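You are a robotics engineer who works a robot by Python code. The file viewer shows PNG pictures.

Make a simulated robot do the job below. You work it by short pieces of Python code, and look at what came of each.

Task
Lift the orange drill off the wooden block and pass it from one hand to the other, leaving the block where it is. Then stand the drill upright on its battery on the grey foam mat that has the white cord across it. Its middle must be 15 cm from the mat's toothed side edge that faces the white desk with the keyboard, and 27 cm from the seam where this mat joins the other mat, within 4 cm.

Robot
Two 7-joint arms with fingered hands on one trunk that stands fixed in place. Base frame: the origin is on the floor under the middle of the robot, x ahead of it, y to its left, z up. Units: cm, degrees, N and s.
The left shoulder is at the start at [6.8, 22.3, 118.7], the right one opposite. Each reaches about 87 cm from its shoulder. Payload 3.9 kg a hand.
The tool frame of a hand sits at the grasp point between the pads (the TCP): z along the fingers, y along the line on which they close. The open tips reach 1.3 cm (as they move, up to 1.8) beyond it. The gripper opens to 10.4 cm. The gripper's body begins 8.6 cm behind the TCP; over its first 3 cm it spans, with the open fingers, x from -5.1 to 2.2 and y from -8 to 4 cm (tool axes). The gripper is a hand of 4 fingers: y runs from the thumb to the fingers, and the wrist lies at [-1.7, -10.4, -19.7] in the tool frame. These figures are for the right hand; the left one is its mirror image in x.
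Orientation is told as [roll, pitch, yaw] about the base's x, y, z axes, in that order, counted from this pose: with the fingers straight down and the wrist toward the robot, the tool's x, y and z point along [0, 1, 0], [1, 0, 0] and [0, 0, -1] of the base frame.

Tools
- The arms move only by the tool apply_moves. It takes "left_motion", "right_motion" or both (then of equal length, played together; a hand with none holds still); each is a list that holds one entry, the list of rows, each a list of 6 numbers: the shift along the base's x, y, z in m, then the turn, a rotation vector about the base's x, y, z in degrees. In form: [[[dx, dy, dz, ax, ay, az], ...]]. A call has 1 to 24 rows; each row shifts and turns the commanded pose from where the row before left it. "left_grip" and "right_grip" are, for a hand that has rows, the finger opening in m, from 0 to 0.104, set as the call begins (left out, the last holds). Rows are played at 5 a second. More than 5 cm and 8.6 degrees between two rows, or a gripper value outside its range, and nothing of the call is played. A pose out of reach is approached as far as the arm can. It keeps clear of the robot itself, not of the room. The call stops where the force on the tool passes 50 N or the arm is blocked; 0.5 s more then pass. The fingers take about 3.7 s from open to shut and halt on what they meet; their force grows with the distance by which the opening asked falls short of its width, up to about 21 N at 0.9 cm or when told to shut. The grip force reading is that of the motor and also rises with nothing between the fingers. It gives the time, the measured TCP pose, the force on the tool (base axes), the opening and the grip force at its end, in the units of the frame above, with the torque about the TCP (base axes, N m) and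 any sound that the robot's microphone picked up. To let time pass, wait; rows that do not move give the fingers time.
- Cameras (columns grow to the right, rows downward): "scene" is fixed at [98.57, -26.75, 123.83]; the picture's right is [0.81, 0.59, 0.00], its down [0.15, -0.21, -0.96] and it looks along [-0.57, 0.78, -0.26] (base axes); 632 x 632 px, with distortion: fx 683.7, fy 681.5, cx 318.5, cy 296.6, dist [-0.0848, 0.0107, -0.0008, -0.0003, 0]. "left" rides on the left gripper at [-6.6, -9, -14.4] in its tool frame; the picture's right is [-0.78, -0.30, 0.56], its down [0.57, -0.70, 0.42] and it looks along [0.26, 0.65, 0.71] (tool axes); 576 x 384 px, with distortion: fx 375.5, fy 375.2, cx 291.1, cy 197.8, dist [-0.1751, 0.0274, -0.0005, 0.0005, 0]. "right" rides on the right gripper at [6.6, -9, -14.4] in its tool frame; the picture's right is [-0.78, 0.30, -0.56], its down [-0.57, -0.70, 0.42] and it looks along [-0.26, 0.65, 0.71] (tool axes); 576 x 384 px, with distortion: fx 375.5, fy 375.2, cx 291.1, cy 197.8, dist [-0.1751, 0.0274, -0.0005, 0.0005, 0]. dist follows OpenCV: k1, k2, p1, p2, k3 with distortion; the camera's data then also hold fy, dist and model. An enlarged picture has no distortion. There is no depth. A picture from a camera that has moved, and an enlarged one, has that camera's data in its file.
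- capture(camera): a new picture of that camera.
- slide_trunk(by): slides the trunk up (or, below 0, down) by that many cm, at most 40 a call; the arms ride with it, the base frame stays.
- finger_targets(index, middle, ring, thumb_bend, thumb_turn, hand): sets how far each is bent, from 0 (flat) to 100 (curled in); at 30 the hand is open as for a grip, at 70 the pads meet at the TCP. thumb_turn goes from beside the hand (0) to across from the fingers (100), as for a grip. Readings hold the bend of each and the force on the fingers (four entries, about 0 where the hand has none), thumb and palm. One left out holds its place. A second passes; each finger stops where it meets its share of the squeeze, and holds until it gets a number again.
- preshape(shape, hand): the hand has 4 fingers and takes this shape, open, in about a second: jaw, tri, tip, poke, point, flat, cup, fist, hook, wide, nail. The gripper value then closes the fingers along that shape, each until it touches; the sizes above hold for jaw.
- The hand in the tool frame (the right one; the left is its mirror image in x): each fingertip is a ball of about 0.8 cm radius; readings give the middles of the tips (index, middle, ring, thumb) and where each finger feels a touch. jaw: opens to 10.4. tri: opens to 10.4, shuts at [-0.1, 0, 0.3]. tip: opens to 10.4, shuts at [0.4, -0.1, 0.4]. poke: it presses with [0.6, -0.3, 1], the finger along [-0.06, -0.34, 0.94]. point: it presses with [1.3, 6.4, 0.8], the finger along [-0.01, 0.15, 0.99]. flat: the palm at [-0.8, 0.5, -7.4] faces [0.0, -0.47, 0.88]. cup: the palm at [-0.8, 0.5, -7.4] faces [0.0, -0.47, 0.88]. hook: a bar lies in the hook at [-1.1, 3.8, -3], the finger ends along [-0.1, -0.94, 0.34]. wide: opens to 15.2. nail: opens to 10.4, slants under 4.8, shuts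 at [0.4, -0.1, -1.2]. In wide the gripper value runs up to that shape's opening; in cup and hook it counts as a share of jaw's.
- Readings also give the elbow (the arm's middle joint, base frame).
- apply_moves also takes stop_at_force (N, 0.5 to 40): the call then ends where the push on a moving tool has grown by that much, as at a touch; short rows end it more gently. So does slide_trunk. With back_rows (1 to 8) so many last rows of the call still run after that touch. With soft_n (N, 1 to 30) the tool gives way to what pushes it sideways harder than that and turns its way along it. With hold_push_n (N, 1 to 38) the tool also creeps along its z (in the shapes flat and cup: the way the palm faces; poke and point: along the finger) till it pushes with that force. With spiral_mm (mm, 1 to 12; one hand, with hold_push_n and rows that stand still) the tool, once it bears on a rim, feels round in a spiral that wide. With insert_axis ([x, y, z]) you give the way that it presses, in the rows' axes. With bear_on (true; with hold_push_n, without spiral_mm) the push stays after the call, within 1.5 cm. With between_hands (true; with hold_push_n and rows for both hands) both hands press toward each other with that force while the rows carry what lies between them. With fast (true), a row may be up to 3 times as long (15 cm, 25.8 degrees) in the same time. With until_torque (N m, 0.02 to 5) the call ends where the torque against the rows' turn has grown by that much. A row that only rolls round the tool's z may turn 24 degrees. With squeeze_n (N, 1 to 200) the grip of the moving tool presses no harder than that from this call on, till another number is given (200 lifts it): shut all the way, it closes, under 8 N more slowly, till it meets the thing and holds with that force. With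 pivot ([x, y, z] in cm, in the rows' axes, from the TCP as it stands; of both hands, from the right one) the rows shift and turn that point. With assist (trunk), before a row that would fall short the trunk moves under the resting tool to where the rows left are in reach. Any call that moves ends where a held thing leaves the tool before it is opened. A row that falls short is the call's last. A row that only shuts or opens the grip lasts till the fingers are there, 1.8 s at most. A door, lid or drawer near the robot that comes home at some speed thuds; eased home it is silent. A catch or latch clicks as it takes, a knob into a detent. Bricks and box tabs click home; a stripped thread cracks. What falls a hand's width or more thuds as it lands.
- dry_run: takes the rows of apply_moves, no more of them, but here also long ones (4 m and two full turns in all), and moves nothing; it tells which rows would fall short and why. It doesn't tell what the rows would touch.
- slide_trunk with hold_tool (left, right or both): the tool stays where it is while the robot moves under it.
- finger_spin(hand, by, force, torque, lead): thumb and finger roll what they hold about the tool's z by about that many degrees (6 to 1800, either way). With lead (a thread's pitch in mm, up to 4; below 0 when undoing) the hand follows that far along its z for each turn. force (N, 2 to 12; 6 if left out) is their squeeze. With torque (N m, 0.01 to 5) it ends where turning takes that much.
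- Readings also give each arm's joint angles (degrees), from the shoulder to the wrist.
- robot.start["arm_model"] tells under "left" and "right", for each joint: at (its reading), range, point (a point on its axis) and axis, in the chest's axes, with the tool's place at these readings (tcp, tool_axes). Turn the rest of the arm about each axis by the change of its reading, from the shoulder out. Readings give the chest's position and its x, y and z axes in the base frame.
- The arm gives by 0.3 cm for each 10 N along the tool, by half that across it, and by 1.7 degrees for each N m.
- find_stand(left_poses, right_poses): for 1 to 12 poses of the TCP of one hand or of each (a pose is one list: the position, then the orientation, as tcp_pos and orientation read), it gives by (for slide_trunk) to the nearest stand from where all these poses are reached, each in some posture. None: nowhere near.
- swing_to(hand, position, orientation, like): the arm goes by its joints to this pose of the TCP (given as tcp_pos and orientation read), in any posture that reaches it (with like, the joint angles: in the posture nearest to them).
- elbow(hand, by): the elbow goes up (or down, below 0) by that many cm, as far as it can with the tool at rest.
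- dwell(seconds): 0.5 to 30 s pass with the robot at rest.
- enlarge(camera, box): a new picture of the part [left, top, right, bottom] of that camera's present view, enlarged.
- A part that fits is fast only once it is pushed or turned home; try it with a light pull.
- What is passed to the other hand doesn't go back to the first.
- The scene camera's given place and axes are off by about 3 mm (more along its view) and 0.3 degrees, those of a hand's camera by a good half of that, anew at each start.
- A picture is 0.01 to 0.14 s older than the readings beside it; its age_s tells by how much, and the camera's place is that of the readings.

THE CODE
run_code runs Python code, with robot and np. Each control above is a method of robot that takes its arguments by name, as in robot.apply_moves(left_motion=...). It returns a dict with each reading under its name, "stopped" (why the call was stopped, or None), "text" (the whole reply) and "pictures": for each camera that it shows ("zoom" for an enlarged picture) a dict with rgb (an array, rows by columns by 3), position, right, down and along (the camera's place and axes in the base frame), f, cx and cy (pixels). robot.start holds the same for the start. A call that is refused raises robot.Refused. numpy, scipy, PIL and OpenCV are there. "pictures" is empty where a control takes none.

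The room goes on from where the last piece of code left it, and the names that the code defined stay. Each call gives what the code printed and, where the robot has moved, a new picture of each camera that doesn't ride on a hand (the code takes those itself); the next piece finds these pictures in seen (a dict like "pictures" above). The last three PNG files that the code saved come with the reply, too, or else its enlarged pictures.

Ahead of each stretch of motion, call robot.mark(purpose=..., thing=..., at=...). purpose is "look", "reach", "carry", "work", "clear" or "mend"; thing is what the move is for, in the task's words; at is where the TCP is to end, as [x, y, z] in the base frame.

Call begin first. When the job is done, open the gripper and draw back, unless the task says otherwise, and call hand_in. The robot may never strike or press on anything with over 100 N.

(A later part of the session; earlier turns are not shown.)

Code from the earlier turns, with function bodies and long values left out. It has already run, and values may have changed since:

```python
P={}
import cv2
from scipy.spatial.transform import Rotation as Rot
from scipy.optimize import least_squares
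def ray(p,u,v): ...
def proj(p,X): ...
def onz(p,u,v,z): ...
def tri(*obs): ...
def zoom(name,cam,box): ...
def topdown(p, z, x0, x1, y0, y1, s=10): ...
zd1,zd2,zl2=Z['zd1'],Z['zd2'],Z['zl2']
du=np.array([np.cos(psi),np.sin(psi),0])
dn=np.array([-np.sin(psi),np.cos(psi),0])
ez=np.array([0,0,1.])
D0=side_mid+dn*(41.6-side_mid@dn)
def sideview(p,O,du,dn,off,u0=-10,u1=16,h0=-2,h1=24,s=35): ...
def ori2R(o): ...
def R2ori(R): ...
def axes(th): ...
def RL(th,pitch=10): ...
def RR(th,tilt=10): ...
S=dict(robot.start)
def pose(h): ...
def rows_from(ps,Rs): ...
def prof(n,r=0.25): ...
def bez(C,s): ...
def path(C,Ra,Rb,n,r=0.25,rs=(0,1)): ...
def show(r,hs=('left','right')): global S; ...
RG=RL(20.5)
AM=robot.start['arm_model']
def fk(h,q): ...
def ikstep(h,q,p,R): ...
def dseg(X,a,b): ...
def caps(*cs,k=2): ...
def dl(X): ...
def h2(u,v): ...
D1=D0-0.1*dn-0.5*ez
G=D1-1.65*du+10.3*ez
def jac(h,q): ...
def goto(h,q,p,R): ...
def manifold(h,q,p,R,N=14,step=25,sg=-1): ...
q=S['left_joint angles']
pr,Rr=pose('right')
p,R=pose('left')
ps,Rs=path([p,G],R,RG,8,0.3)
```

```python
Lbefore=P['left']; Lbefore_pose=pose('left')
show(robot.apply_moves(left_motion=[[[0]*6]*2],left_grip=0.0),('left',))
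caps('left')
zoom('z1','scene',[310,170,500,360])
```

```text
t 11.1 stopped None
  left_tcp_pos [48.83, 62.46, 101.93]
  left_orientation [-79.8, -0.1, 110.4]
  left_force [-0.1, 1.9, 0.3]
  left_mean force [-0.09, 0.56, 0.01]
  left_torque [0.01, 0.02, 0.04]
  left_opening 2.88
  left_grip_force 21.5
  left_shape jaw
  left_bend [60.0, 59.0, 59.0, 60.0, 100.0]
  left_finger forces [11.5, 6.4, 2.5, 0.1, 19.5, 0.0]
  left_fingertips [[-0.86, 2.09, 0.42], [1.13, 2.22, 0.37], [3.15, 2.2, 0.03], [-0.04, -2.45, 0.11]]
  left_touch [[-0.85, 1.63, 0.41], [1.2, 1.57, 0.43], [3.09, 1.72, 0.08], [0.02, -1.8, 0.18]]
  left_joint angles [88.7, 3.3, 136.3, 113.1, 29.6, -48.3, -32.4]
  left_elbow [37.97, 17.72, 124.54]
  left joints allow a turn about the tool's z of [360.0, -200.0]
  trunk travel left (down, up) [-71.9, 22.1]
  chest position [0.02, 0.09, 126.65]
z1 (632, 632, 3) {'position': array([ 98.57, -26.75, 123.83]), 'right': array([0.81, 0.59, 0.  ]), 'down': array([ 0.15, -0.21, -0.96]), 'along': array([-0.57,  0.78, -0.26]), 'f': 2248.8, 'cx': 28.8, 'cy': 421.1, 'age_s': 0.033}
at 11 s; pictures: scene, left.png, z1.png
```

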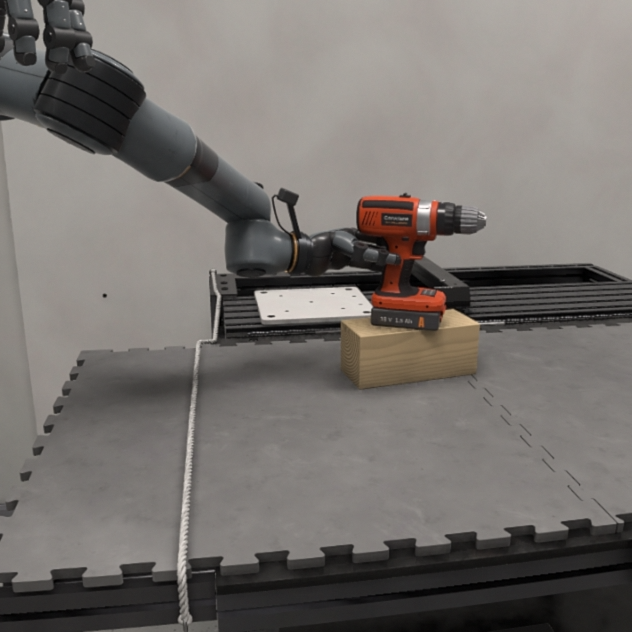

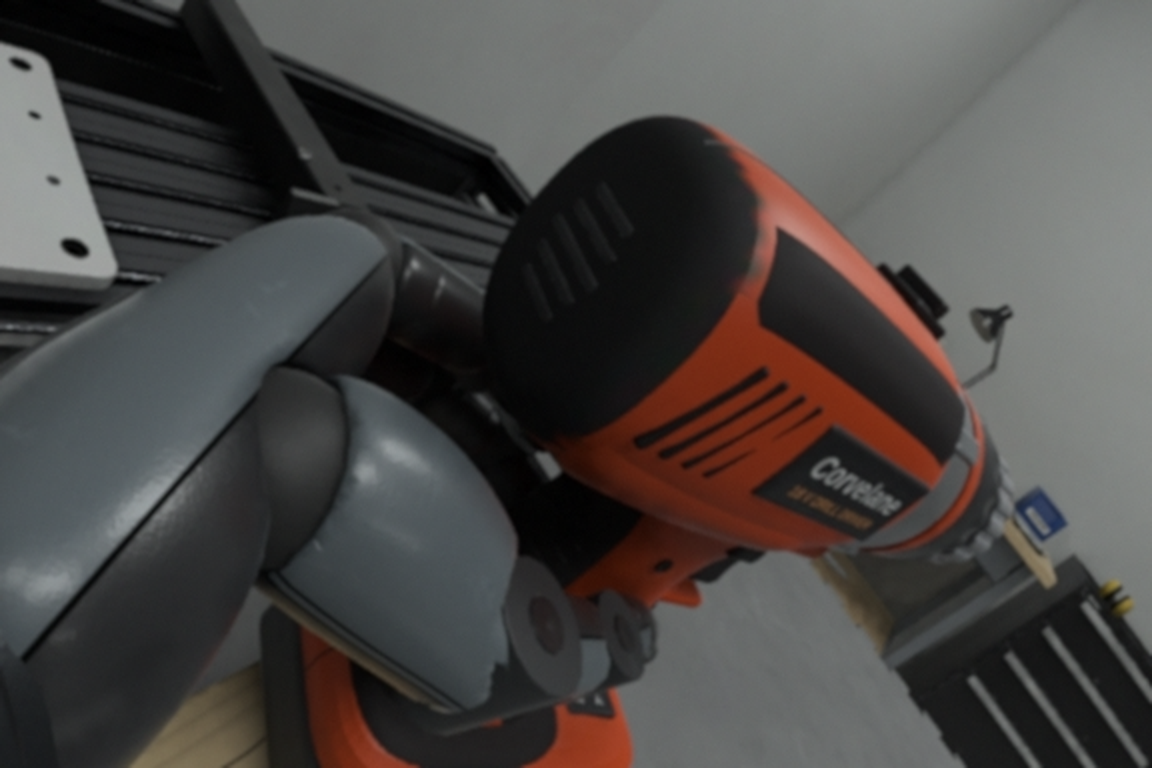

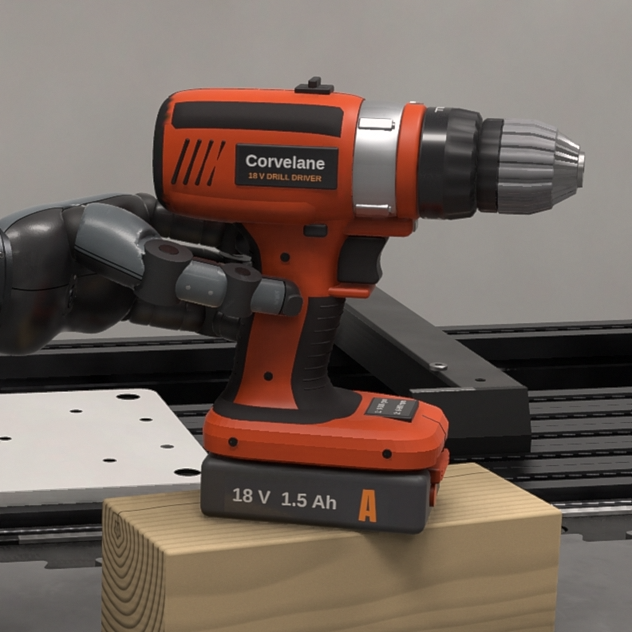

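```python
Lgrip=P['left']; Lgrip_pose=pose('left')
robot.mark(purpose='carry',thing='orange drill',at=[float(v) for v in G+1.6*ez])
show(robot.apply_moves(left_motion=[[[0,0,d,0,0,0] for d in (0.002,0.004,0.005,0.005)]]),('left',))
caps('left')
zoom('z1','scene',[310,170,500,360])
```

```text
t 13.1 stopped None
  left_tcp_pos [48.93, 62.56, 103.83]
  left_orientation [-79.7, -0.1, 110.6]
  left_force [-0.3, 0.2, -8.6]
  left_torque [-0.05, 0.18, 0.02]
  left_opening 2.73
  left_grip_force 20.8
  left_shape jaw
  left_bend [60.0, 60.0, 60.0, 60.0, 100.0]
  left_finger forces [10.9, 6.3, 2.2, 0.0, 19.4, 0.0]
  left_fingertips [[-0.86, 2.09, 0.42], [1.14, 2.12, 0.36], [3.15, 2.2, 0.03], [-0.04, -2.45, 0.11]]
  left_touch [[-0.88, 1.68, 0.34], [1.08, 1.6, 0.26], [3.05, 1.55, 0.0], [0.07, -1.96, 0.19]]
  left_joint angles [91.2, 3.0, 135.2, 115.1, 26.7, -47.9, -31.2]
  left_elbow [37.77, 17.34, 125.72]
  left joints allow a turn about the tool's z of [360.0, -200.0]
  trunk travel left (down, up) [-71.9, 22.1]
  chest position [0.19, 0.07, 126.63]
z1 (632, 632, 3) {'position': array([ 98.57, -26.75, 123.83]), 'right': array([0.81, 0.59, 0.  ]), 'down': array([ 0.15, -0.21, -0.96]), 'along': array([-0.57,  0.78, -0.26]), 'f': 2248.8, 'cx': 28.8, 'cy': 421.1, 'age_s': 0.035}
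at 13 s; pictures: scene, left.png, z1.png
```

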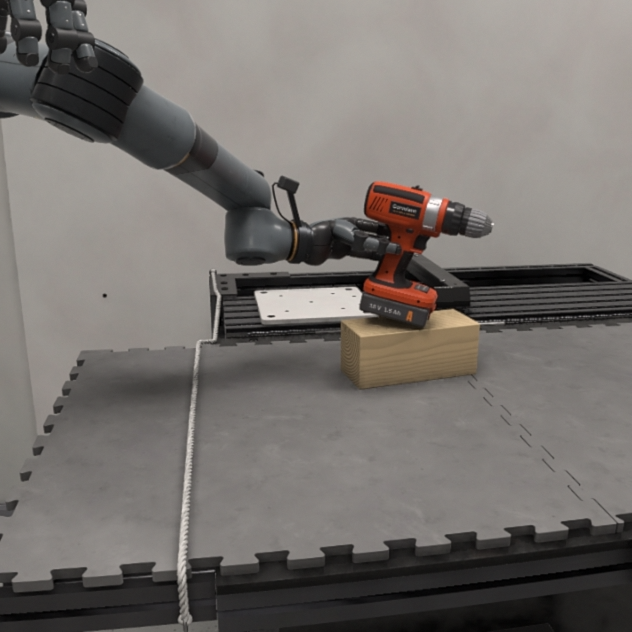

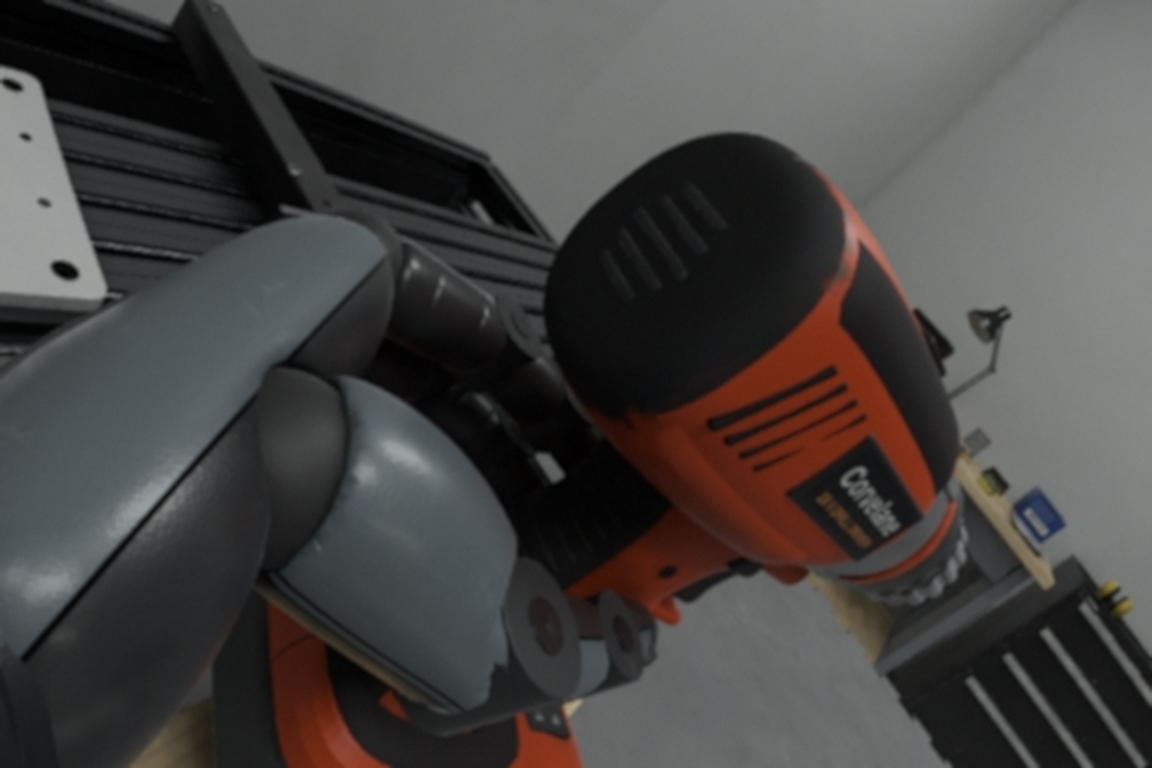

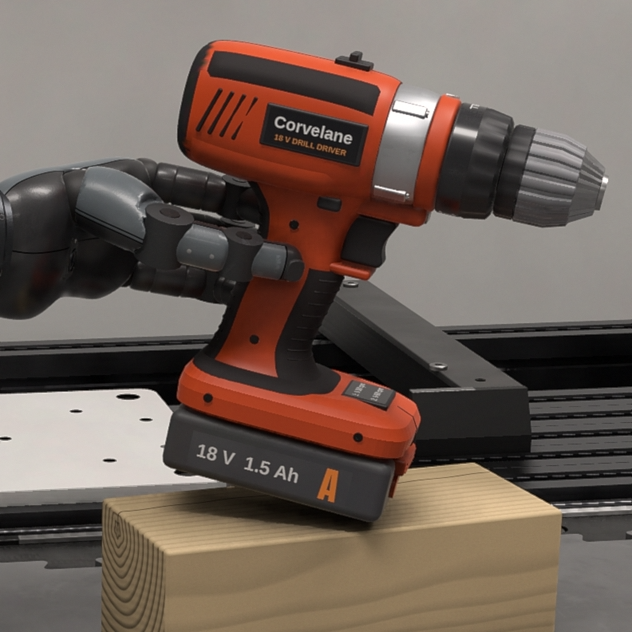

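```python
za=zoom('za','scene',[350,230,460,340])
zb=zoom('zb','scene',[355,170,500,270])
F=[];Tq=[]
for i in range(6):
    r=robot.capture(camera='scene')
    if 'left_force' in r: F.append(r['left_force']);Tq.append(r['left_torque'])
print(r['text']);print(F,Tq)
```

```text
za (632, 632, 3) {'position': array([ 98.57, -26.75, 123.83]), 'right': array([0.81, 0.59, 0.  ]), 'down': array([ 0.15, -0.21, -0.96]), 'along': array([-0.57,  0.78, -0.26]), 'f': 3898.7, 'cx': -179.1, 'cy': 382.3, 'age_s': 0.035}
zb (632, 632, 3) {'position': array([ 98.57, -26.75, 123.83]), 'right': array([0.81, 0.59, 0.  ]), 'down': array([ 0.15, -0.21, -0.96]), 'along': array([-0.57,  0.78, -0.26]), 'f': 2947.7, 'cx': -157.7, 'cy': 649.4, 'age_s': 0.035}
taken
[] []
at 13 s; pictures: za.png, zb.png
```

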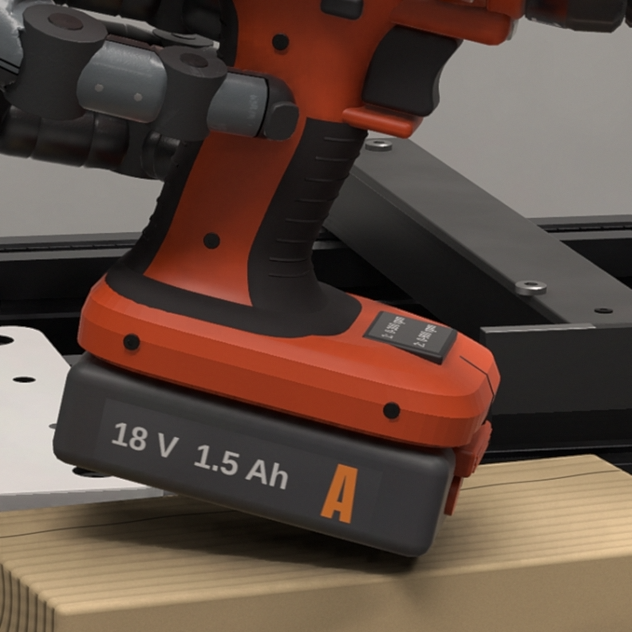

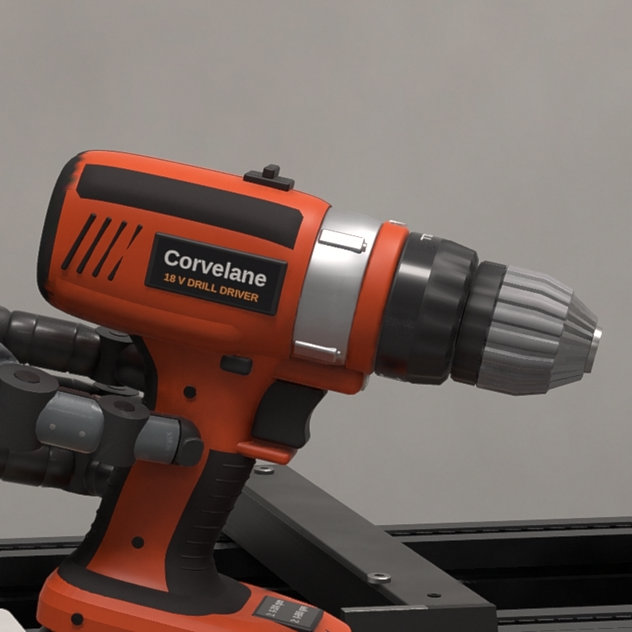

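```python
RD0=np.stack([du,dn,ez],1)
def mp(p,u,v,off):
    o,r=ray(p,u,v); t=((D0+off*dn-o)@dn)/(r@dn); return RD0.T@(o+t*r-D0)
M={'sl':mp(zd2,208,304,-1.7),'su':mp(zd2,237,99,-1.7),'fr':mp(zd2,147,418,-3.55),'ff':mp(zd2,413,439,-3.55),
   'l1':mp(zd2,456,383,-1.6),'l2':mp(zd2,375,372,-1.6),'l3':mp(zd2,469,348,1.6),'gear':mp(zd1,232,183,0),'tip':mp(zd1,570,298,0),
   'p1':mp(zd1,132,264,-2.85),'p2':mp(zd1,260,268,-2.85),'p3':mp(zd1,259,324,-2.85),'p4':mp(zd1,131,318,-2.85),'A':mp(zd2,381,530,-3.6)}
print(M)
def fitpose(obs,t0,Rinit):
    def f(x):
        R=Rot.from_rotvec(x[3:]).as_matrix()@Rinit
        return np.concatenate([(proj(p,x[:3]+R@M[k])[0]-np.array([u,v]))*3000/p['f'] for k,p,u,v in obs])
    s=least_squares(f,np.r_[t0,0,0,0]); R=Rot.from_rotvec(s.x[3:]).as_matrix()@Rinit
    print('rms',np.sqrt(np.mean(s.fun**2)).round(2),'t',s.x[:3],'rpy',Rot.from_matrix(R).as_euler('xyz',degrees=True)); return s.x[:3],R
t_,R_=fitpose([('sl',za,211,240),('su',za,281,42),('fr',za,132,342),('ff',za,391,411),('l1',za,441,364),('l2',za,363,336),('l3',za,457,332),('A',za,339,495),('gear',zb,272,166),('tip',zb,594,350),('p1',zb,156,233),('p2',zb,286,262),('p3',zb,275,316),('p4',zb,145,285)],D0,RD0)
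for c in [(5,-3.4,0),(5,0,0),(5,3.4,0),(-5,0,0)]: print(c,RD0.T@(t_+R_@np.array(c)-D0))
show(robot.dwell(seconds=0.6),('left',))
zoom('z1','scene',[310,170,500,360])
```

```text
{'sl': array([-2.41, -1.7 ,  6.41]), 'su': array([-1.81, -1.7 , 11.97]), 'fr': array([-3.64, -3.55,  3.68]), 'ff': array([ 3.33, -3.55,  3.65]), 'l1': array([ 4.18, -1.6 ,  4.7 ]), 'l2': array([ 2.05, -1.6 ,  4.84]), 'l3': array([4.17, 1.6 , 4.83]), 'gear': array([-0.96, -0.  , 19.85]), 'tip': array([10.92, -0.  , 16.25]), 'p1': array([-3.96, -2.85, 17.26]), 'p2': array([ 0.52, -2.85, 17.29]), 'p3': array([ 0.56, -2.85, 15.34]), 'p4': array([-3.95, -2.85, 15.35]), 'A': array([ 2.61, -3.6 ,  1.14])}
rms 0.89 t [48.59 62.28 93.56] rpy [-0.94 10.83 19.92]
(5, -3.4, 0) [ 2.95 -3.73  0.47]
(5, 0, 0) [ 2.98 -0.33  0.42]
(5, 3.4, 0) [3.   3.07 0.36]
(-5, 0, 0) [-6.84 -0.23  2.3 ]
t 13.7 stopped None
  left_tcp_pos [48.89, 62.58, 103.84]
  left_orientation [-79.7, -0.1, 110.6]
  left_force [0.4, -0.6, -8.0]
  left_mean force [0.32, 0.02, -9.1]
  left_torque [-0.06, 0.2, 0.01]
  left_opening 2.73
  left_grip_force 20.9
  left_shape jaw
  left_bend [60.0, 60.0, 60.0, 60.0, 100.0]
  left_finger forces [10.9, 6.3, 2.2, 0.0, 19.2, 0.1]
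  left_fingertips [[-0.86, 2.09, 0.42], [1.14, 2.12, 0.36], [3.15, 2.2, 0.03], [-0.04, -2.45, 0.11]]
  left_touch [[-0.88, 1.61, 0.35], [1.12, 1.54, 0.3], [3.08, 1.63, -0.02], [0.15, -1.95, 0.2]]
  left_joint angles [91.2, 3.0, 135.2, 115.2, 26.7, -48.0, -31.1]
  left_elbow [37.77, 17.34, 125.72]
  trunk travel left (down, up) [-71.9, 22.1]
  chest position [0.19, 0.08, 126.63]
z1 (632, 632, 3) {'position': array([ 98.57, -26.75, 123.83]), 'right': array([0.81, 0.59, 0.  ]), 'down': array([ 0.15, -0.21, -0.96]), 'along': array([-0.57,  0.78, -0.26]), 'f': 2248.8, 'cx': 28.8, 'cy': 421.1, 'age_s': 0.036}
at 14 s; pictures: scene, z1.png
```

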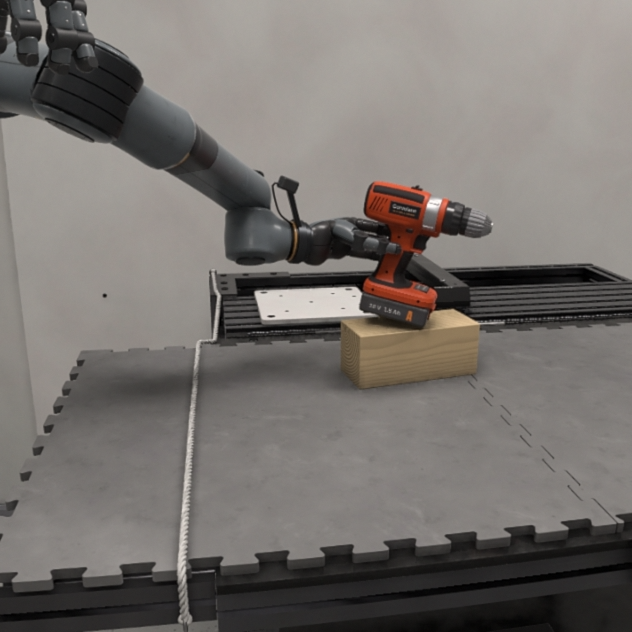

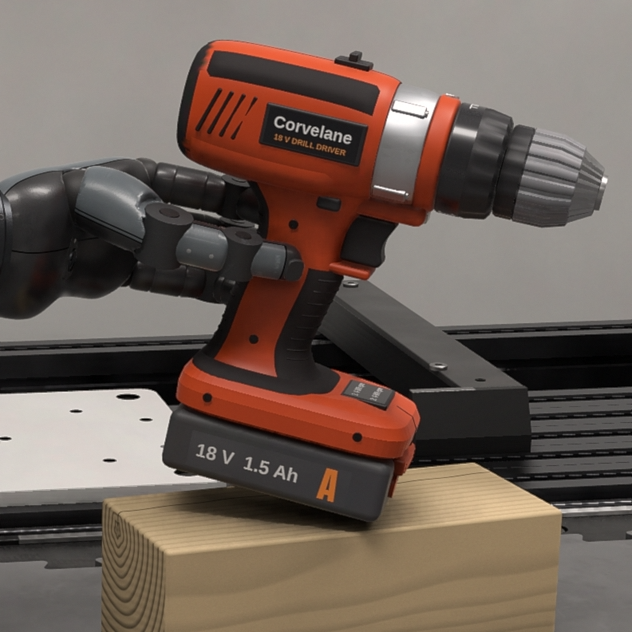

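```python
La=P['left']; caps('left'); Lb=P['left']
def flow(A,B,pts):
    a=cv2.cvtColor(A['rgb'],cv2.COLOR_RGB2GRAY); b=cv2.cvtColor(B['rgb'],cv2.COLOR_RGB2GRAY)
    p0=np.array(pts,np.float32).reshape(-1,1,2)
    p1,st,_=cv2.calcOpticalFlowPyrLK(a,b,p0,None,winSize=(31,31),maxLevel=3)
    return (p1-p0)[:,0]
print(flow(La,Lb,[(385,210),(430,250),(333,286),(330,120),(420,160)]))
zb2=zoom('zb2','scene',[355,170,500,270]); za2=zoom('za2','scene',[350,230,460,340])
print(flow(zb,zb2,[(95,250),(215,270),(590,350)]),flow(za,za2,[(132,342),(391,411),(339,495)]))
```

```text
[[ 3.52 -1.46]
 [ 0.07  0.09]
 [ 0.03  0.14]
 [ 0.44  0.35]
 [ 0.12  0.18]]
zb2 (632, 632, 3) {'position': array([ 98.57, -26.75, 123.83]), 'right': array([0.81, 0.59, 0.  ]), 'down': array([ 0.15, -0.21, -0.96]), 'along': array([-0.57,  0.78, -0.26]), 'f': 2947.7, 'cx': -157.7, 'cy': 649.4, 'age_s': 0.036}
za2 (632, 632, 3) {'position': array([ 98.57, -26.75, 123.83]), 'right': array([0.81, 0.59, 0.  ]), 'down': array([ 0.15, -0.21, -0.96]), 'along': array([-0.57,  0.78, -0.26]), 'f': 3898.7, 'cx': -179.1, 'cy': 382.3, 'age_s': 0.036}
[[-0.86  0.29]
 [-0.6  -0.23]
 [-0.78  0.07]] [[-1.02 -0.53]
 [-1.27 -0.37]
 [-1.25 -0.5 ]]
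at 14 s; pictures: left.png, zb2.png, za2.png
```

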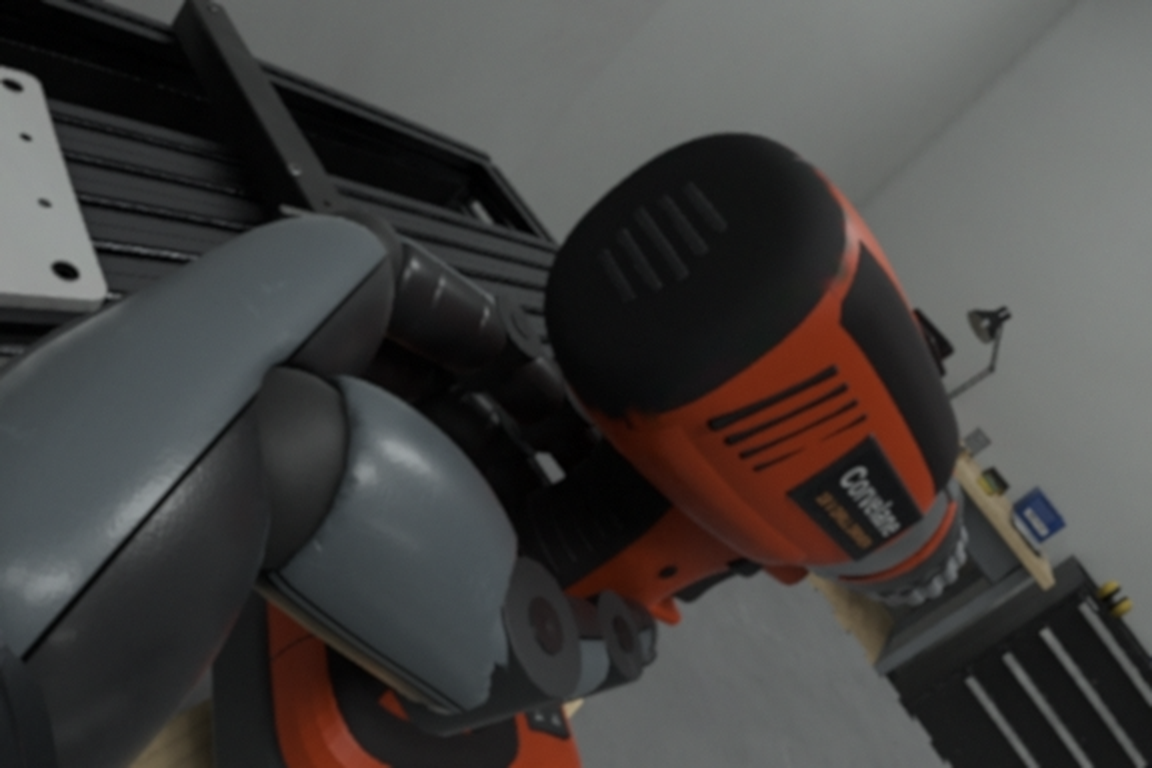

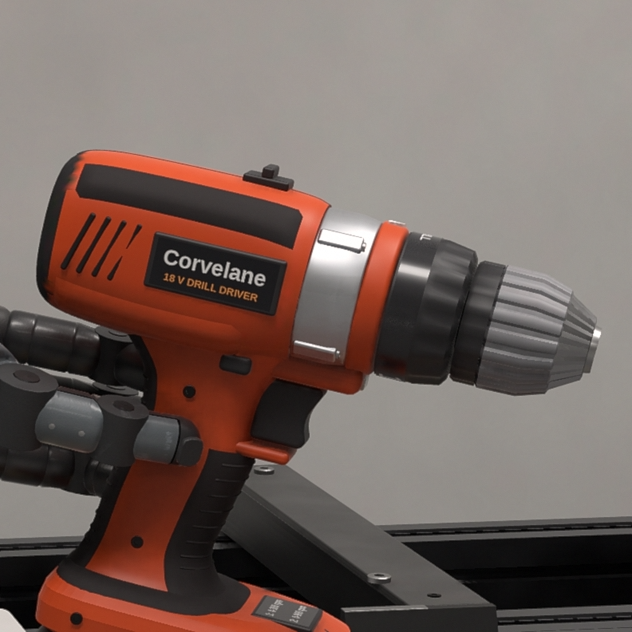

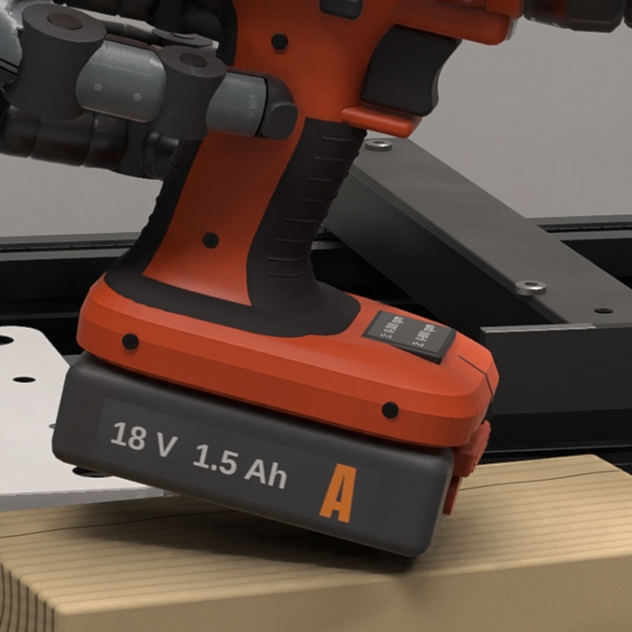

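```python
robot.mark(purpose='carry',thing='orange drill',at=[float(v) for v in G+4.2*ez])
show(robot.apply_moves(left_motion=[[[0,0,d,0,0,0] for d in (0.002,0.004,0.005,0.005,0.005,0.003)]]),('left',))
caps('left'); print(flow(Lb,P['left'],[(430,250),(333,286),(330,120),(420,160)]))
zoom('z1','scene',[310,150,520,360])
```

```text
t 15.4 stopped None
  left_tcp_pos [48.84, 62.6, 106.08]
  left_orientation [-79.7, -0.1, 110.6]
  left_force [0.0, 0.7, -8.5]
  left_torque [-0.03, 0.14, -0.02]
  left_opening 2.72
  left_grip_force 20.3
  left_shape jaw
  left_bend [60.0, 61.0, 61.0, 60.0, 100.0]
  left_finger forces [11.2, 6.3, 1.4, 0.0, 18.6, 0.0]
  left_fingertips [[-0.86, 2.09, 0.42], [1.14, 2.12, 0.36], [3.09, 2.07, 0.02], [-0.07, -2.37, 0.24]]
  left_touch [[-0.9, 1.67, 0.45], [1.09, 1.47, 0.32], [3.08, 1.53, -0.03], [-0.04, -1.85, 0.23]]
  left_joint angles [95.1, 3.9, 134.1, 117.5, 22.4, -48.0, -30.6]
  left_elbow [37.5, 16.94, 127.69]
  left joints allow a turn about the tool's z of [360.0, -70.0]
  trunk travel left (down, up) [-71.9, 22.1]
  chest position [0.08, 0.15, 126.45]
[[ 2.93 -2.81]
 [-0.03 -0.12]
 [10.01 -0.48]
 [ 7.91 -2.82]]
z1 (632, 632, 3) {'position': array([ 98.57, -26.75, 123.83]), 'right': array([0.81, 0.59, 0.  ]), 'down': array([ 0.15, -0.21, -0.96]), 'along': array([-0.57,  0.78, -0.26]), 'f': 2030.2, 'cx': 26.0, 'cy': 441.3, 'age_s': 0.027}
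at 15 s; pictures: scene, left.png, z1.png
```

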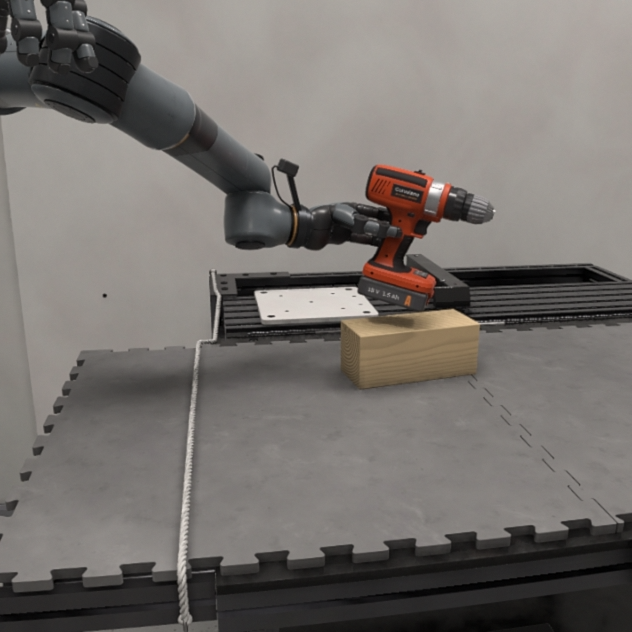

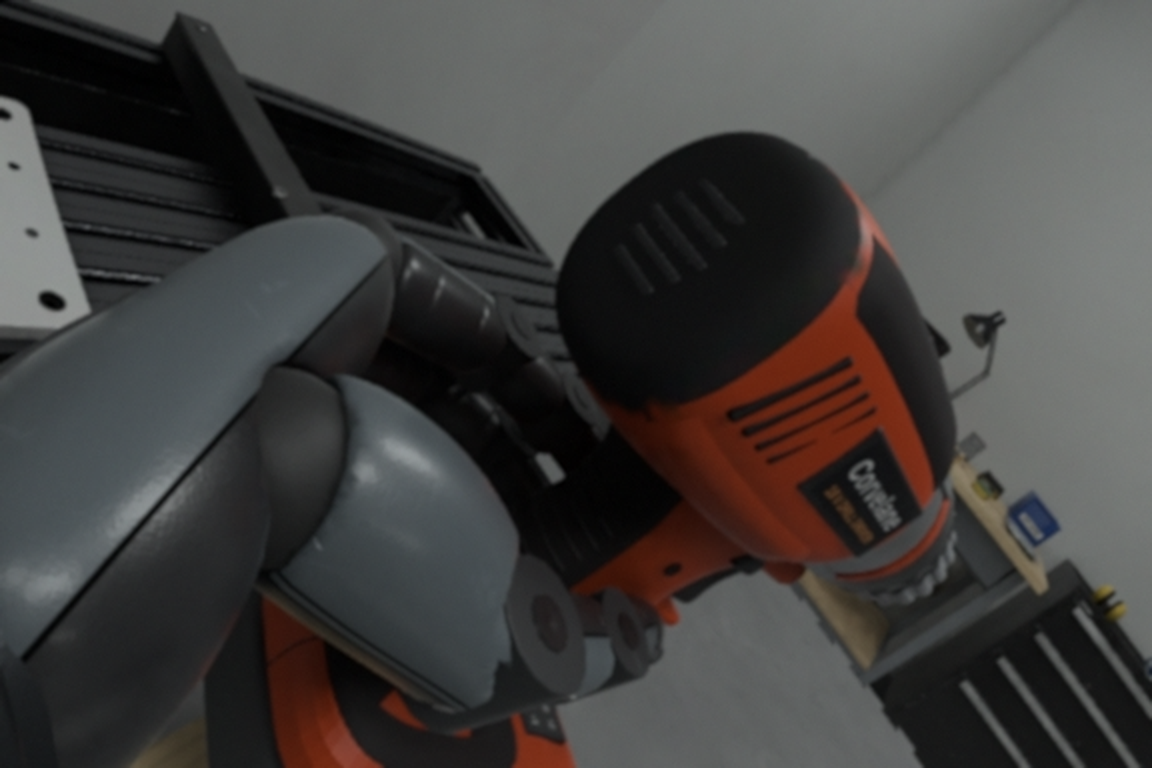

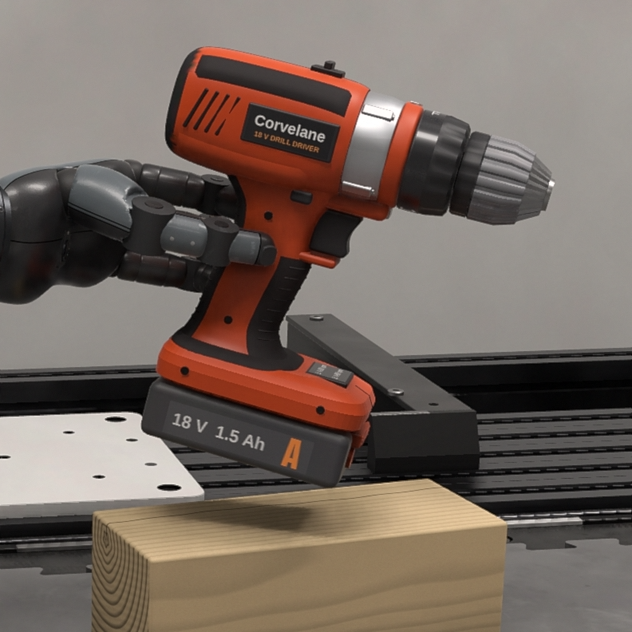

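```python
p,R=pose('left')
W=np.array([53.0,48.0,107.0])
ps,Rs=path([p,p+np.array([1,-4,1.0]),W],R,RL(-42),20,0.35)
rw=rows_from(ps,Rs)
d=robot.dry_run(left_motion=[rw])['text']; print(d)
manifold('left',S['left_joint angles'],W,RL(-42),N=11)
if d.startswith('every'):
    Lc=P['left']
    robot.mark(purpose='carry',thing='orange drill',at=[float(v) for v in W])
    show(robot.apply_moves(left_motion=[rw]),('left',))
    caps('left'); print(flow(Lc,P['left'],[(430,250),(333,286),(330,120),(420,160)]))
```

```text
every row is in reach
left fingertips at the last pose, as now bent (base frame): [[54.7, 49.1, 107.7], [54.4, 49.4, 105.8], [53.9, 49.8, 103.8], [51.6, 45.9, 107.0]]
   [  81.    8.  121.  107.    3. -106.  -20.] elb [ 38.  22. 122.] margin 9
   [  71.    0.  111.  110.   16. -104.   -8.] elb [ 36.  19. 116.] margin 11
   [  58.   -6.   99.  112.   28. -100.    3.] elb [ 32.  18. 110.] margin 15
   [ 44.  -8.  86. 114.  38. -93.  13.] elb [ 28.  19. 105.] margin 15
   [ 29.  -8.  72. 115.  47. -84.  21.] elb [ 22.  20. 101.] margin 15
   [ 15.  -3.  59. 116.  55. -74.  29.] elb [16. 23. 99.] margin 20
   [  2.   5.  47. 116.  62. -62.  36.] elb [10. 27. 98.] margin 28
   [ -9.  17.  37. 116.  68. -48.  43.] elb [ 5. 32. 99.] margin 28
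   [-18.  30.  29. 116.  74. -34.  50.] elb [  0.  38. 103.] margin 28
   [-26.  45.  23. 115.  79. -19.  57.] elb [ -2.  43. 108.] margin 29
   [-32.  58.  17. 115.  76.  -5.  68.] elb [ -3.  47. 114.] margin 29
t 20.5 stopped None
  left_tcp_pos [52.82, 47.94, 106.87]
  left_orientation [-80.3, 0.2, 48.0]
  left_force [-0.1, 0.2, -8.6]
  left_torque [0.12, 0.14, 0.01]
  left_opening 2.71
  left_grip_force 20.7
  left_shape jaw
  left_bend [60.0, 60.0, 60.0, 60.0, 100.0]
  left_finger forces [11.3, 6.9, 2.3, 0.0, 19.9, 0.0]
  left_fingertips [[-0.86, 2.09, 0.42], [1.14, 2.12, 0.36], [3.09, 2.07, 0.02], [0.04, -2.43, 0.15]]
  left_touch [[-0.89, 1.65, 0.42], [1.06, 1.46, 0.22], [3.12, 1.56, -0.01], [0.01, -1.86, 0.24]]
  left_joint angles [81.4, 8.6, 121.6, 106.9, 3.1, -106.7, -20.3]
  left_elbow [37.77, 21.71, 122.11]
  left joints allow a turn about the tool's z of [190.0, -140.0]
  trunk travel left (down, up) [-71.9, 22.1]
  chest position [0.12, 0.03, 126.56]
[[ 19.53 -10.05]
 [ -1.67   1.62]
 [  2.73   0.7 ]
 [  1.24   3.67]]
at 20 s; pictures: scene, left.png
```

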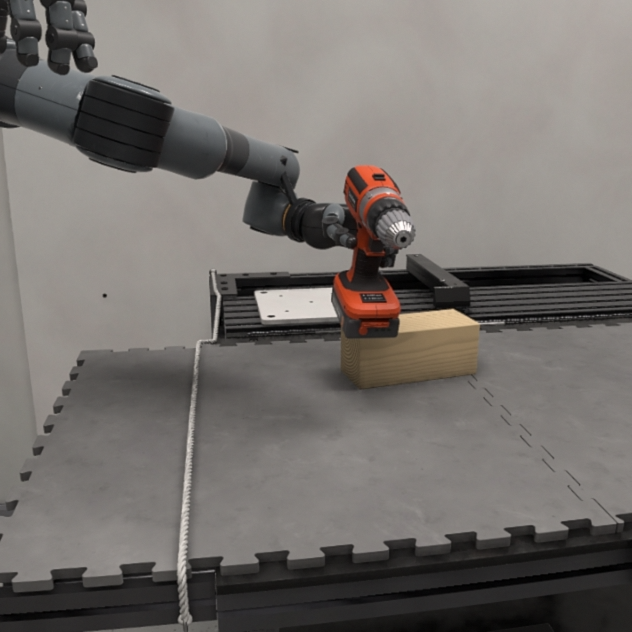

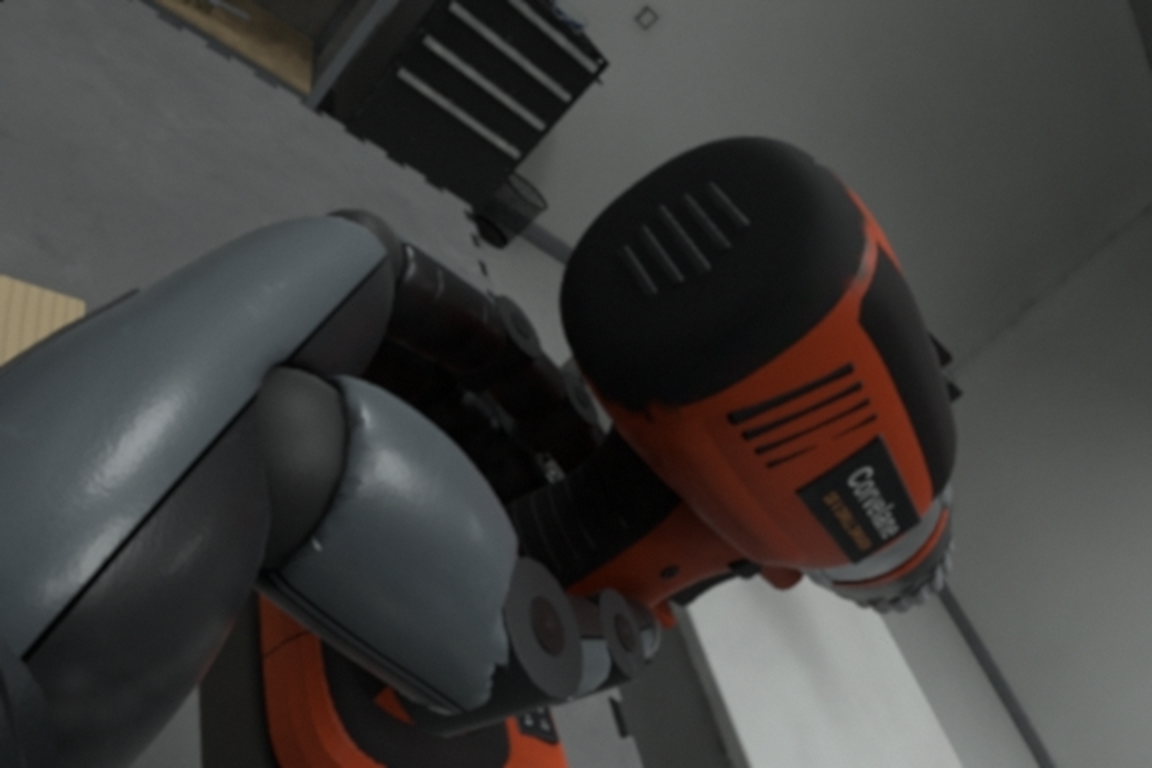

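```python
robot.mark(purpose='carry',thing='orange drill',at=[float(v) for v in W])
Lc=P['left']
show(robot.elbow(hand='left',by=-24),('left',))
caps('left'); print(flow(Lc,P['left'],[(430,250),(333,286),(330,120),(420,160)]))
za=zoom('za','scene',[290,160,470,345])
zl4=zoom('zl4','left',[250,50,500,384])
```

```text
t 22.8 stopped None
  left_tcp_pos [52.94, 47.88, 106.85]
  left_orientation [-80.2, 0.2, 47.8]
  left_force [0.6, 0.6, -8.4]
  left_torque [0.18, 0.08, 0.04]
  left_opening 2.71
  left_grip_force 21.2
  left_shape jaw
  left_bend [60.0, 60.0, 60.0, 60.0, 100.0]
  left_finger forces [12.1, 6.8, 1.6, 0.0, 20.1, 0.0]
  left_fingertips [[-0.86, 2.09, 0.42], [1.14, 2.12, 0.36], [3.09, 2.07, 0.02], [-0.06, -2.41, 0.17]]
  left_touch [[-0.9, 1.61, 0.49], [1.01, 1.67, 0.32], [3.05, 1.49, -0.09], [0.03, -1.91, 0.16]]
  left_joint angles [10.3, -0.7, 54.8, 116.1, 57.5, -70.2, 31.4]
  left_elbow [14.26, 24.31, 98.44]
  trunk travel left (down, up) [-71.9, 22.1]
  chest position [0.11, 0.02, 126.57]
[[ 0.05 -1.64]
 [-0.11 -0.51]
 [-0.63 -2.48]
 [ 0.1  -2.72]]
za (632, 632, 3) {'position': array([ 98.57, -26.75, 123.83]), 'right': array([0.81, 0.59, 0.  ]), 'down': array([ 0.15, -0.21, -0.96]), 'along': array([-0.57,  0.78, -0.26]), 'f': 2312.1, 'cx': 106.2, 'cy': 466.6, 'age_s': 0.034}
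zl4 (384, 576, 3) {'position': array([ 37.17,  49.96, 115.91]), 'right': array([ 0.31, -0.67,  0.67]), 'down': array([-0.23, -0.74, -0.63]), 'along': array([ 0.92,  0.04, -0.39]), 'f': 388.2, 'cx': 200.9, 'cy': 167.5, 'age_s': 0.023}
at 23 s; pictures: scene, left.png, za.png, zl4.png
```

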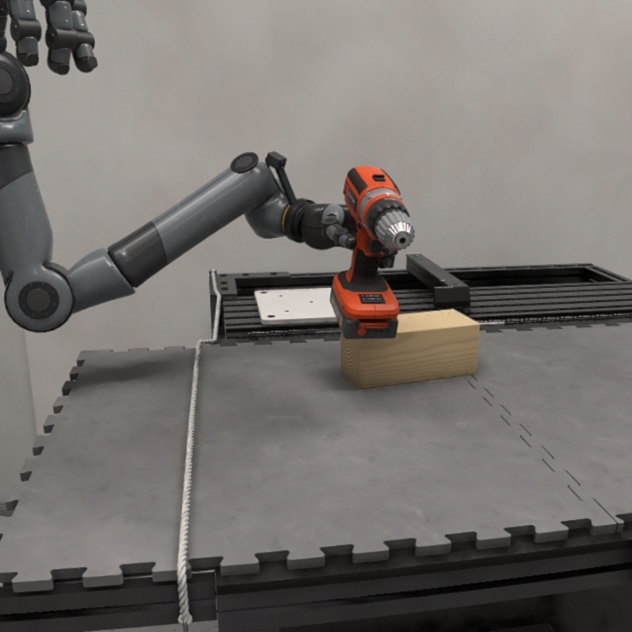

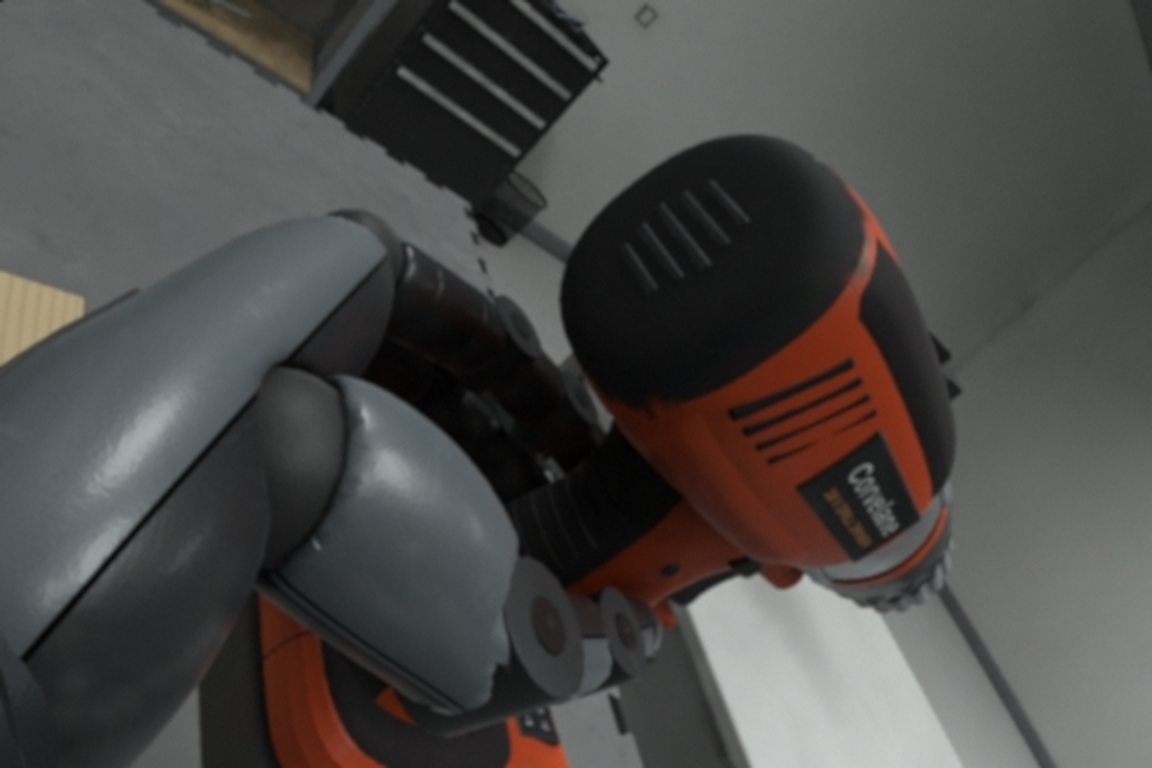

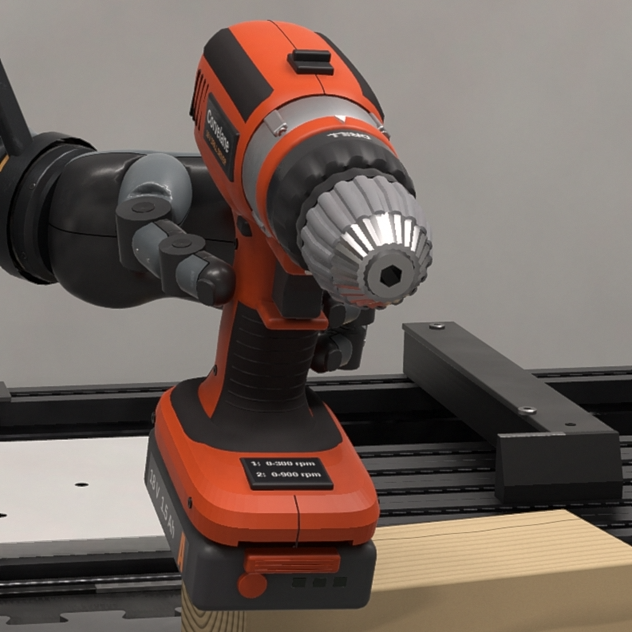

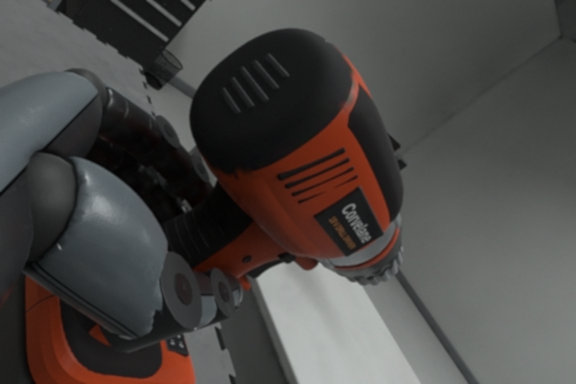

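```python
def cs(p):
    q=dict(p); Rc=Rot.from_rotvec(-np.radians(0.29)*np.array(p['right'])).as_matrix()
    for k in('right','down','along'): q[k]=Rc@np.array(p[k])
    return q
print(cs(za)['along'][2],za['along'][2])
L=P['left']; zc=cs(za)
obs=[('tip',zc,391,276),('gear',zc,312,54),('l1',zc,250,487),('l2',zc,241,458),('l3',zc,333,485),('ff',zc,190,503),('fr',zc,153,418),('p1',zc,210,85),('p2',zc,237,134),('p3',zc,230,180),('p4',zc,203,127),
 ('su',L,*h2(671,570)),('p1',L,*h2(881,432)),('p4',L,*h2(798,486)),('p3',L,*h2(853,560)),('p2',L,*h2(920,516))]
p,R=pose('left')
Rinit=Rot.from_euler('xyz',[0,14,-42],degrees=True).as_matrix()
tD,RD=fitpose(obs,p-Rinit@np.array([-1.6,0,10.5]),Rinit)
print('TCP in drill',RD.T@(p-tD)); 
for k,pp_,u,v in obs: print(k,proj(pp_,tD+RD@M[k])[0]-[u,v])
for k,a,b in [('p1',obs[7],obs[12]),('p2',obs[8],obs[15]),('p3',obs[9],obs[14]),('p4',obs[10],obs[13])]:
    X,e=tri(a[1:],b[1:]);print(k,RD.T@(X-tD),e)
t2,R2=fitpose(obs[:11],tD,RD)
print([RD.T@(p+R@np.array(c)-tD) for c in S['left_touch']])
```

```text
-0.2684788708416769 -0.2636
rms 9.21 t [51.62 47.88 96.33] rpy [ -3.55  13.55 -43.4 ]
TCP in drill [-1.53  0.26 10.49]
tip [7.67 2.65]
gear [ 8.43 -1.91]
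l1 [ 4.76 -0.01]
l2 [ 1.16 -1.77]
l3 [ 4.66 -0.94]
ff [ 5.6  -2.84]
fr [ 5.82 -4.62]
p1 [6.76 4.04]
p2 [ 7.39 -3.12]
p3 [7.51 2.06]
p4 [7.48 9.97]
su [-1.83  1.7 ]
p1 [ 1.64 -2.43]
p4 [-1.09  1.17]
p3 [-0.41  1.86]
p2 [ 2.13 -0.62]
p1 [-4.32 -3.05 17.2 ] [0.08, 0.08]
p2 [ 0.18 -2.99 17.11] [0.07, 0.07]
p3 [ 0.17 -2.99 15.34] [0.09, 0.09]
p4 [-4.47 -3.08 15.48] [0.07, 0.07]
rms 3.5 t [51.94 47.14 96.5 ] rpy [ -3.08  13.48 -43.52]
[array([-1.13,  1.82, 11.5 ]), array([-1.18,  1.99,  9.59]), array([-1.45,  1.91,  7.52]), array([-1.33, -1.65, 10.36])]
at 23 s; pictures: none, as the robot has not moved
```

```python
p,R=pose('left'); pr,Rr=pose('right')
tD=(tD*0.7+t2*0.3)
relR=R.T@RD; relt=R.T@(tD-p)
T=np.array([57.6,30.4,83.4])
def Rrel(tilt): return RR(0,tilt)
gr=np.array([0.6,0,15.9])
for GH,th,tilt in [(np.array([55.3,32.8,104.]),-44,8),(np.array([55.3,32.8,104.]),-44,11),(np.array([55.3,34,104.]),-46,11)]:
    RH=RL(th); RDh=RH@relR; tDh=GH+RH@relt
    GT=tDh+RDh@gr; RT=RDh@Rrel(tilt); preR=GT-9*RT[:,2]
    yaw=Rot.from_matrix(RDh).as_euler('xyz',degrees=True)[2]
    back=GH-13*RH[:,2]
    pp=[p,GH,GH,back,back,back]; RRs=[R]+[RH]*5
    qq=[pr,preR,GT,GT,T+15.4*ez,T+26*ez-np.array([3,3,0])]; QQ=[Rr,RT,RT,RT,RR(yaw,tilt),RR(yaw,tilt)]
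    print(GH,th,tilt,GT,preR,robot.dry_run(left_motion=[rows_from(pp,RRs)],right_motion=[rows_from(qq,QQ)])['text'].split('\n')[:-2])
    q=np.array(S['right_joint angles'])
    for a,b in zip(qq[1:],QQ[1:]):
        q=goto('right',q,a,b); print('   ',q.round(0),fk('right',q)[2][[3,5]].round(0).tolist())
```

```text
[ 55.3  32.8 104. ] -44 8 [ 57.8   30.24 108.81] [ 58.79  28.21 117.52] ['every row is in reach']
    [  91.    5.  -53.   43. -101.   59. -168.] [[37.0, -13.0, 129.0], [55.0, 15.0, 135.0]]
    [  85.    1.  -57.   42. -104.   51. -167.] [[36.0, -12.0, 124.0], [54.0, 17.0, 127.0]]
    [  85.    1.  -57.   42. -104.   51. -167.] [[36.0, -12.0, 124.0], [54.0, 17.0, 127.0]]
    [  82.   -2.  -70.   44. -120.   42. -157.] [[35.0, -11.0, 122.0], [50.0, 20.0, 117.0]]
    [  88.   11.  -66.   66. -118.   55. -148.] [[38.0, -16.0, 127.0], [47.0, 17.0, 127.0]]
[ 55.3  32.8 104. ] -44 11 [ 57.8   30.24 108.81] [ 58.45  27.89 117.47] ['every row is in reach']
    [  89.    9.  -54.   50. -103.   56. -164.] [[37.0, -15.0, 128.0], [53.0, 15.0, 135.0]]
    [  83.    3.  -58.   47. -106.   48. -164.] [[37.0, -13.0, 124.0], [53.0, 17.0, 126.0]]
    [  83.    3.  -58.   47. -106.   48. -164.] [[37.0, -13.0, 124.0], [53.0, 17.0, 126.0]]
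    [  81.   -0.  -71.   48. -123.   40. -153.] [[36.0, -12.0, 122.0], [49.0, 19.0, 116.0]]
    [  87.   13.  -67.   69. -121.   53. -145.] [[38.0, -17.0, 127.0], [46.0, 16.0, 127.0]]
[ 55.3  34.  104. ] -46 11 [ 57.71  31.35 108.81] [ 58.27  28.98 117.47] ['every row is in reach']
    [  91.    7.  -55.   49. -105.   56. -160.] [[37.0, -14.0, 128.0], [53.0, 16.0, 135.0]]
    [  85.    1.  -59.   45. -108.   48. -160.] [[36.0, -12.0, 124.0], [52.0, 18.0, 126.0]]
    [  85.    1.  -59.   45. -108.   48. -160.] [[36.0, -12.0, 124.0], [52.0, 18.0, 126.0]]
    [  82.   -1.  -71.   48. -125.   41. -148.] [[36.0, -12.0, 122.0], [48.0, 20.0, 116.0]]
    [  88.   13.  -67.   69. -122.   54. -142.] [[38.0, -17.0, 127.0], [45.0, 17.0, 127.0]]
at 23 s; pictures: scene
```

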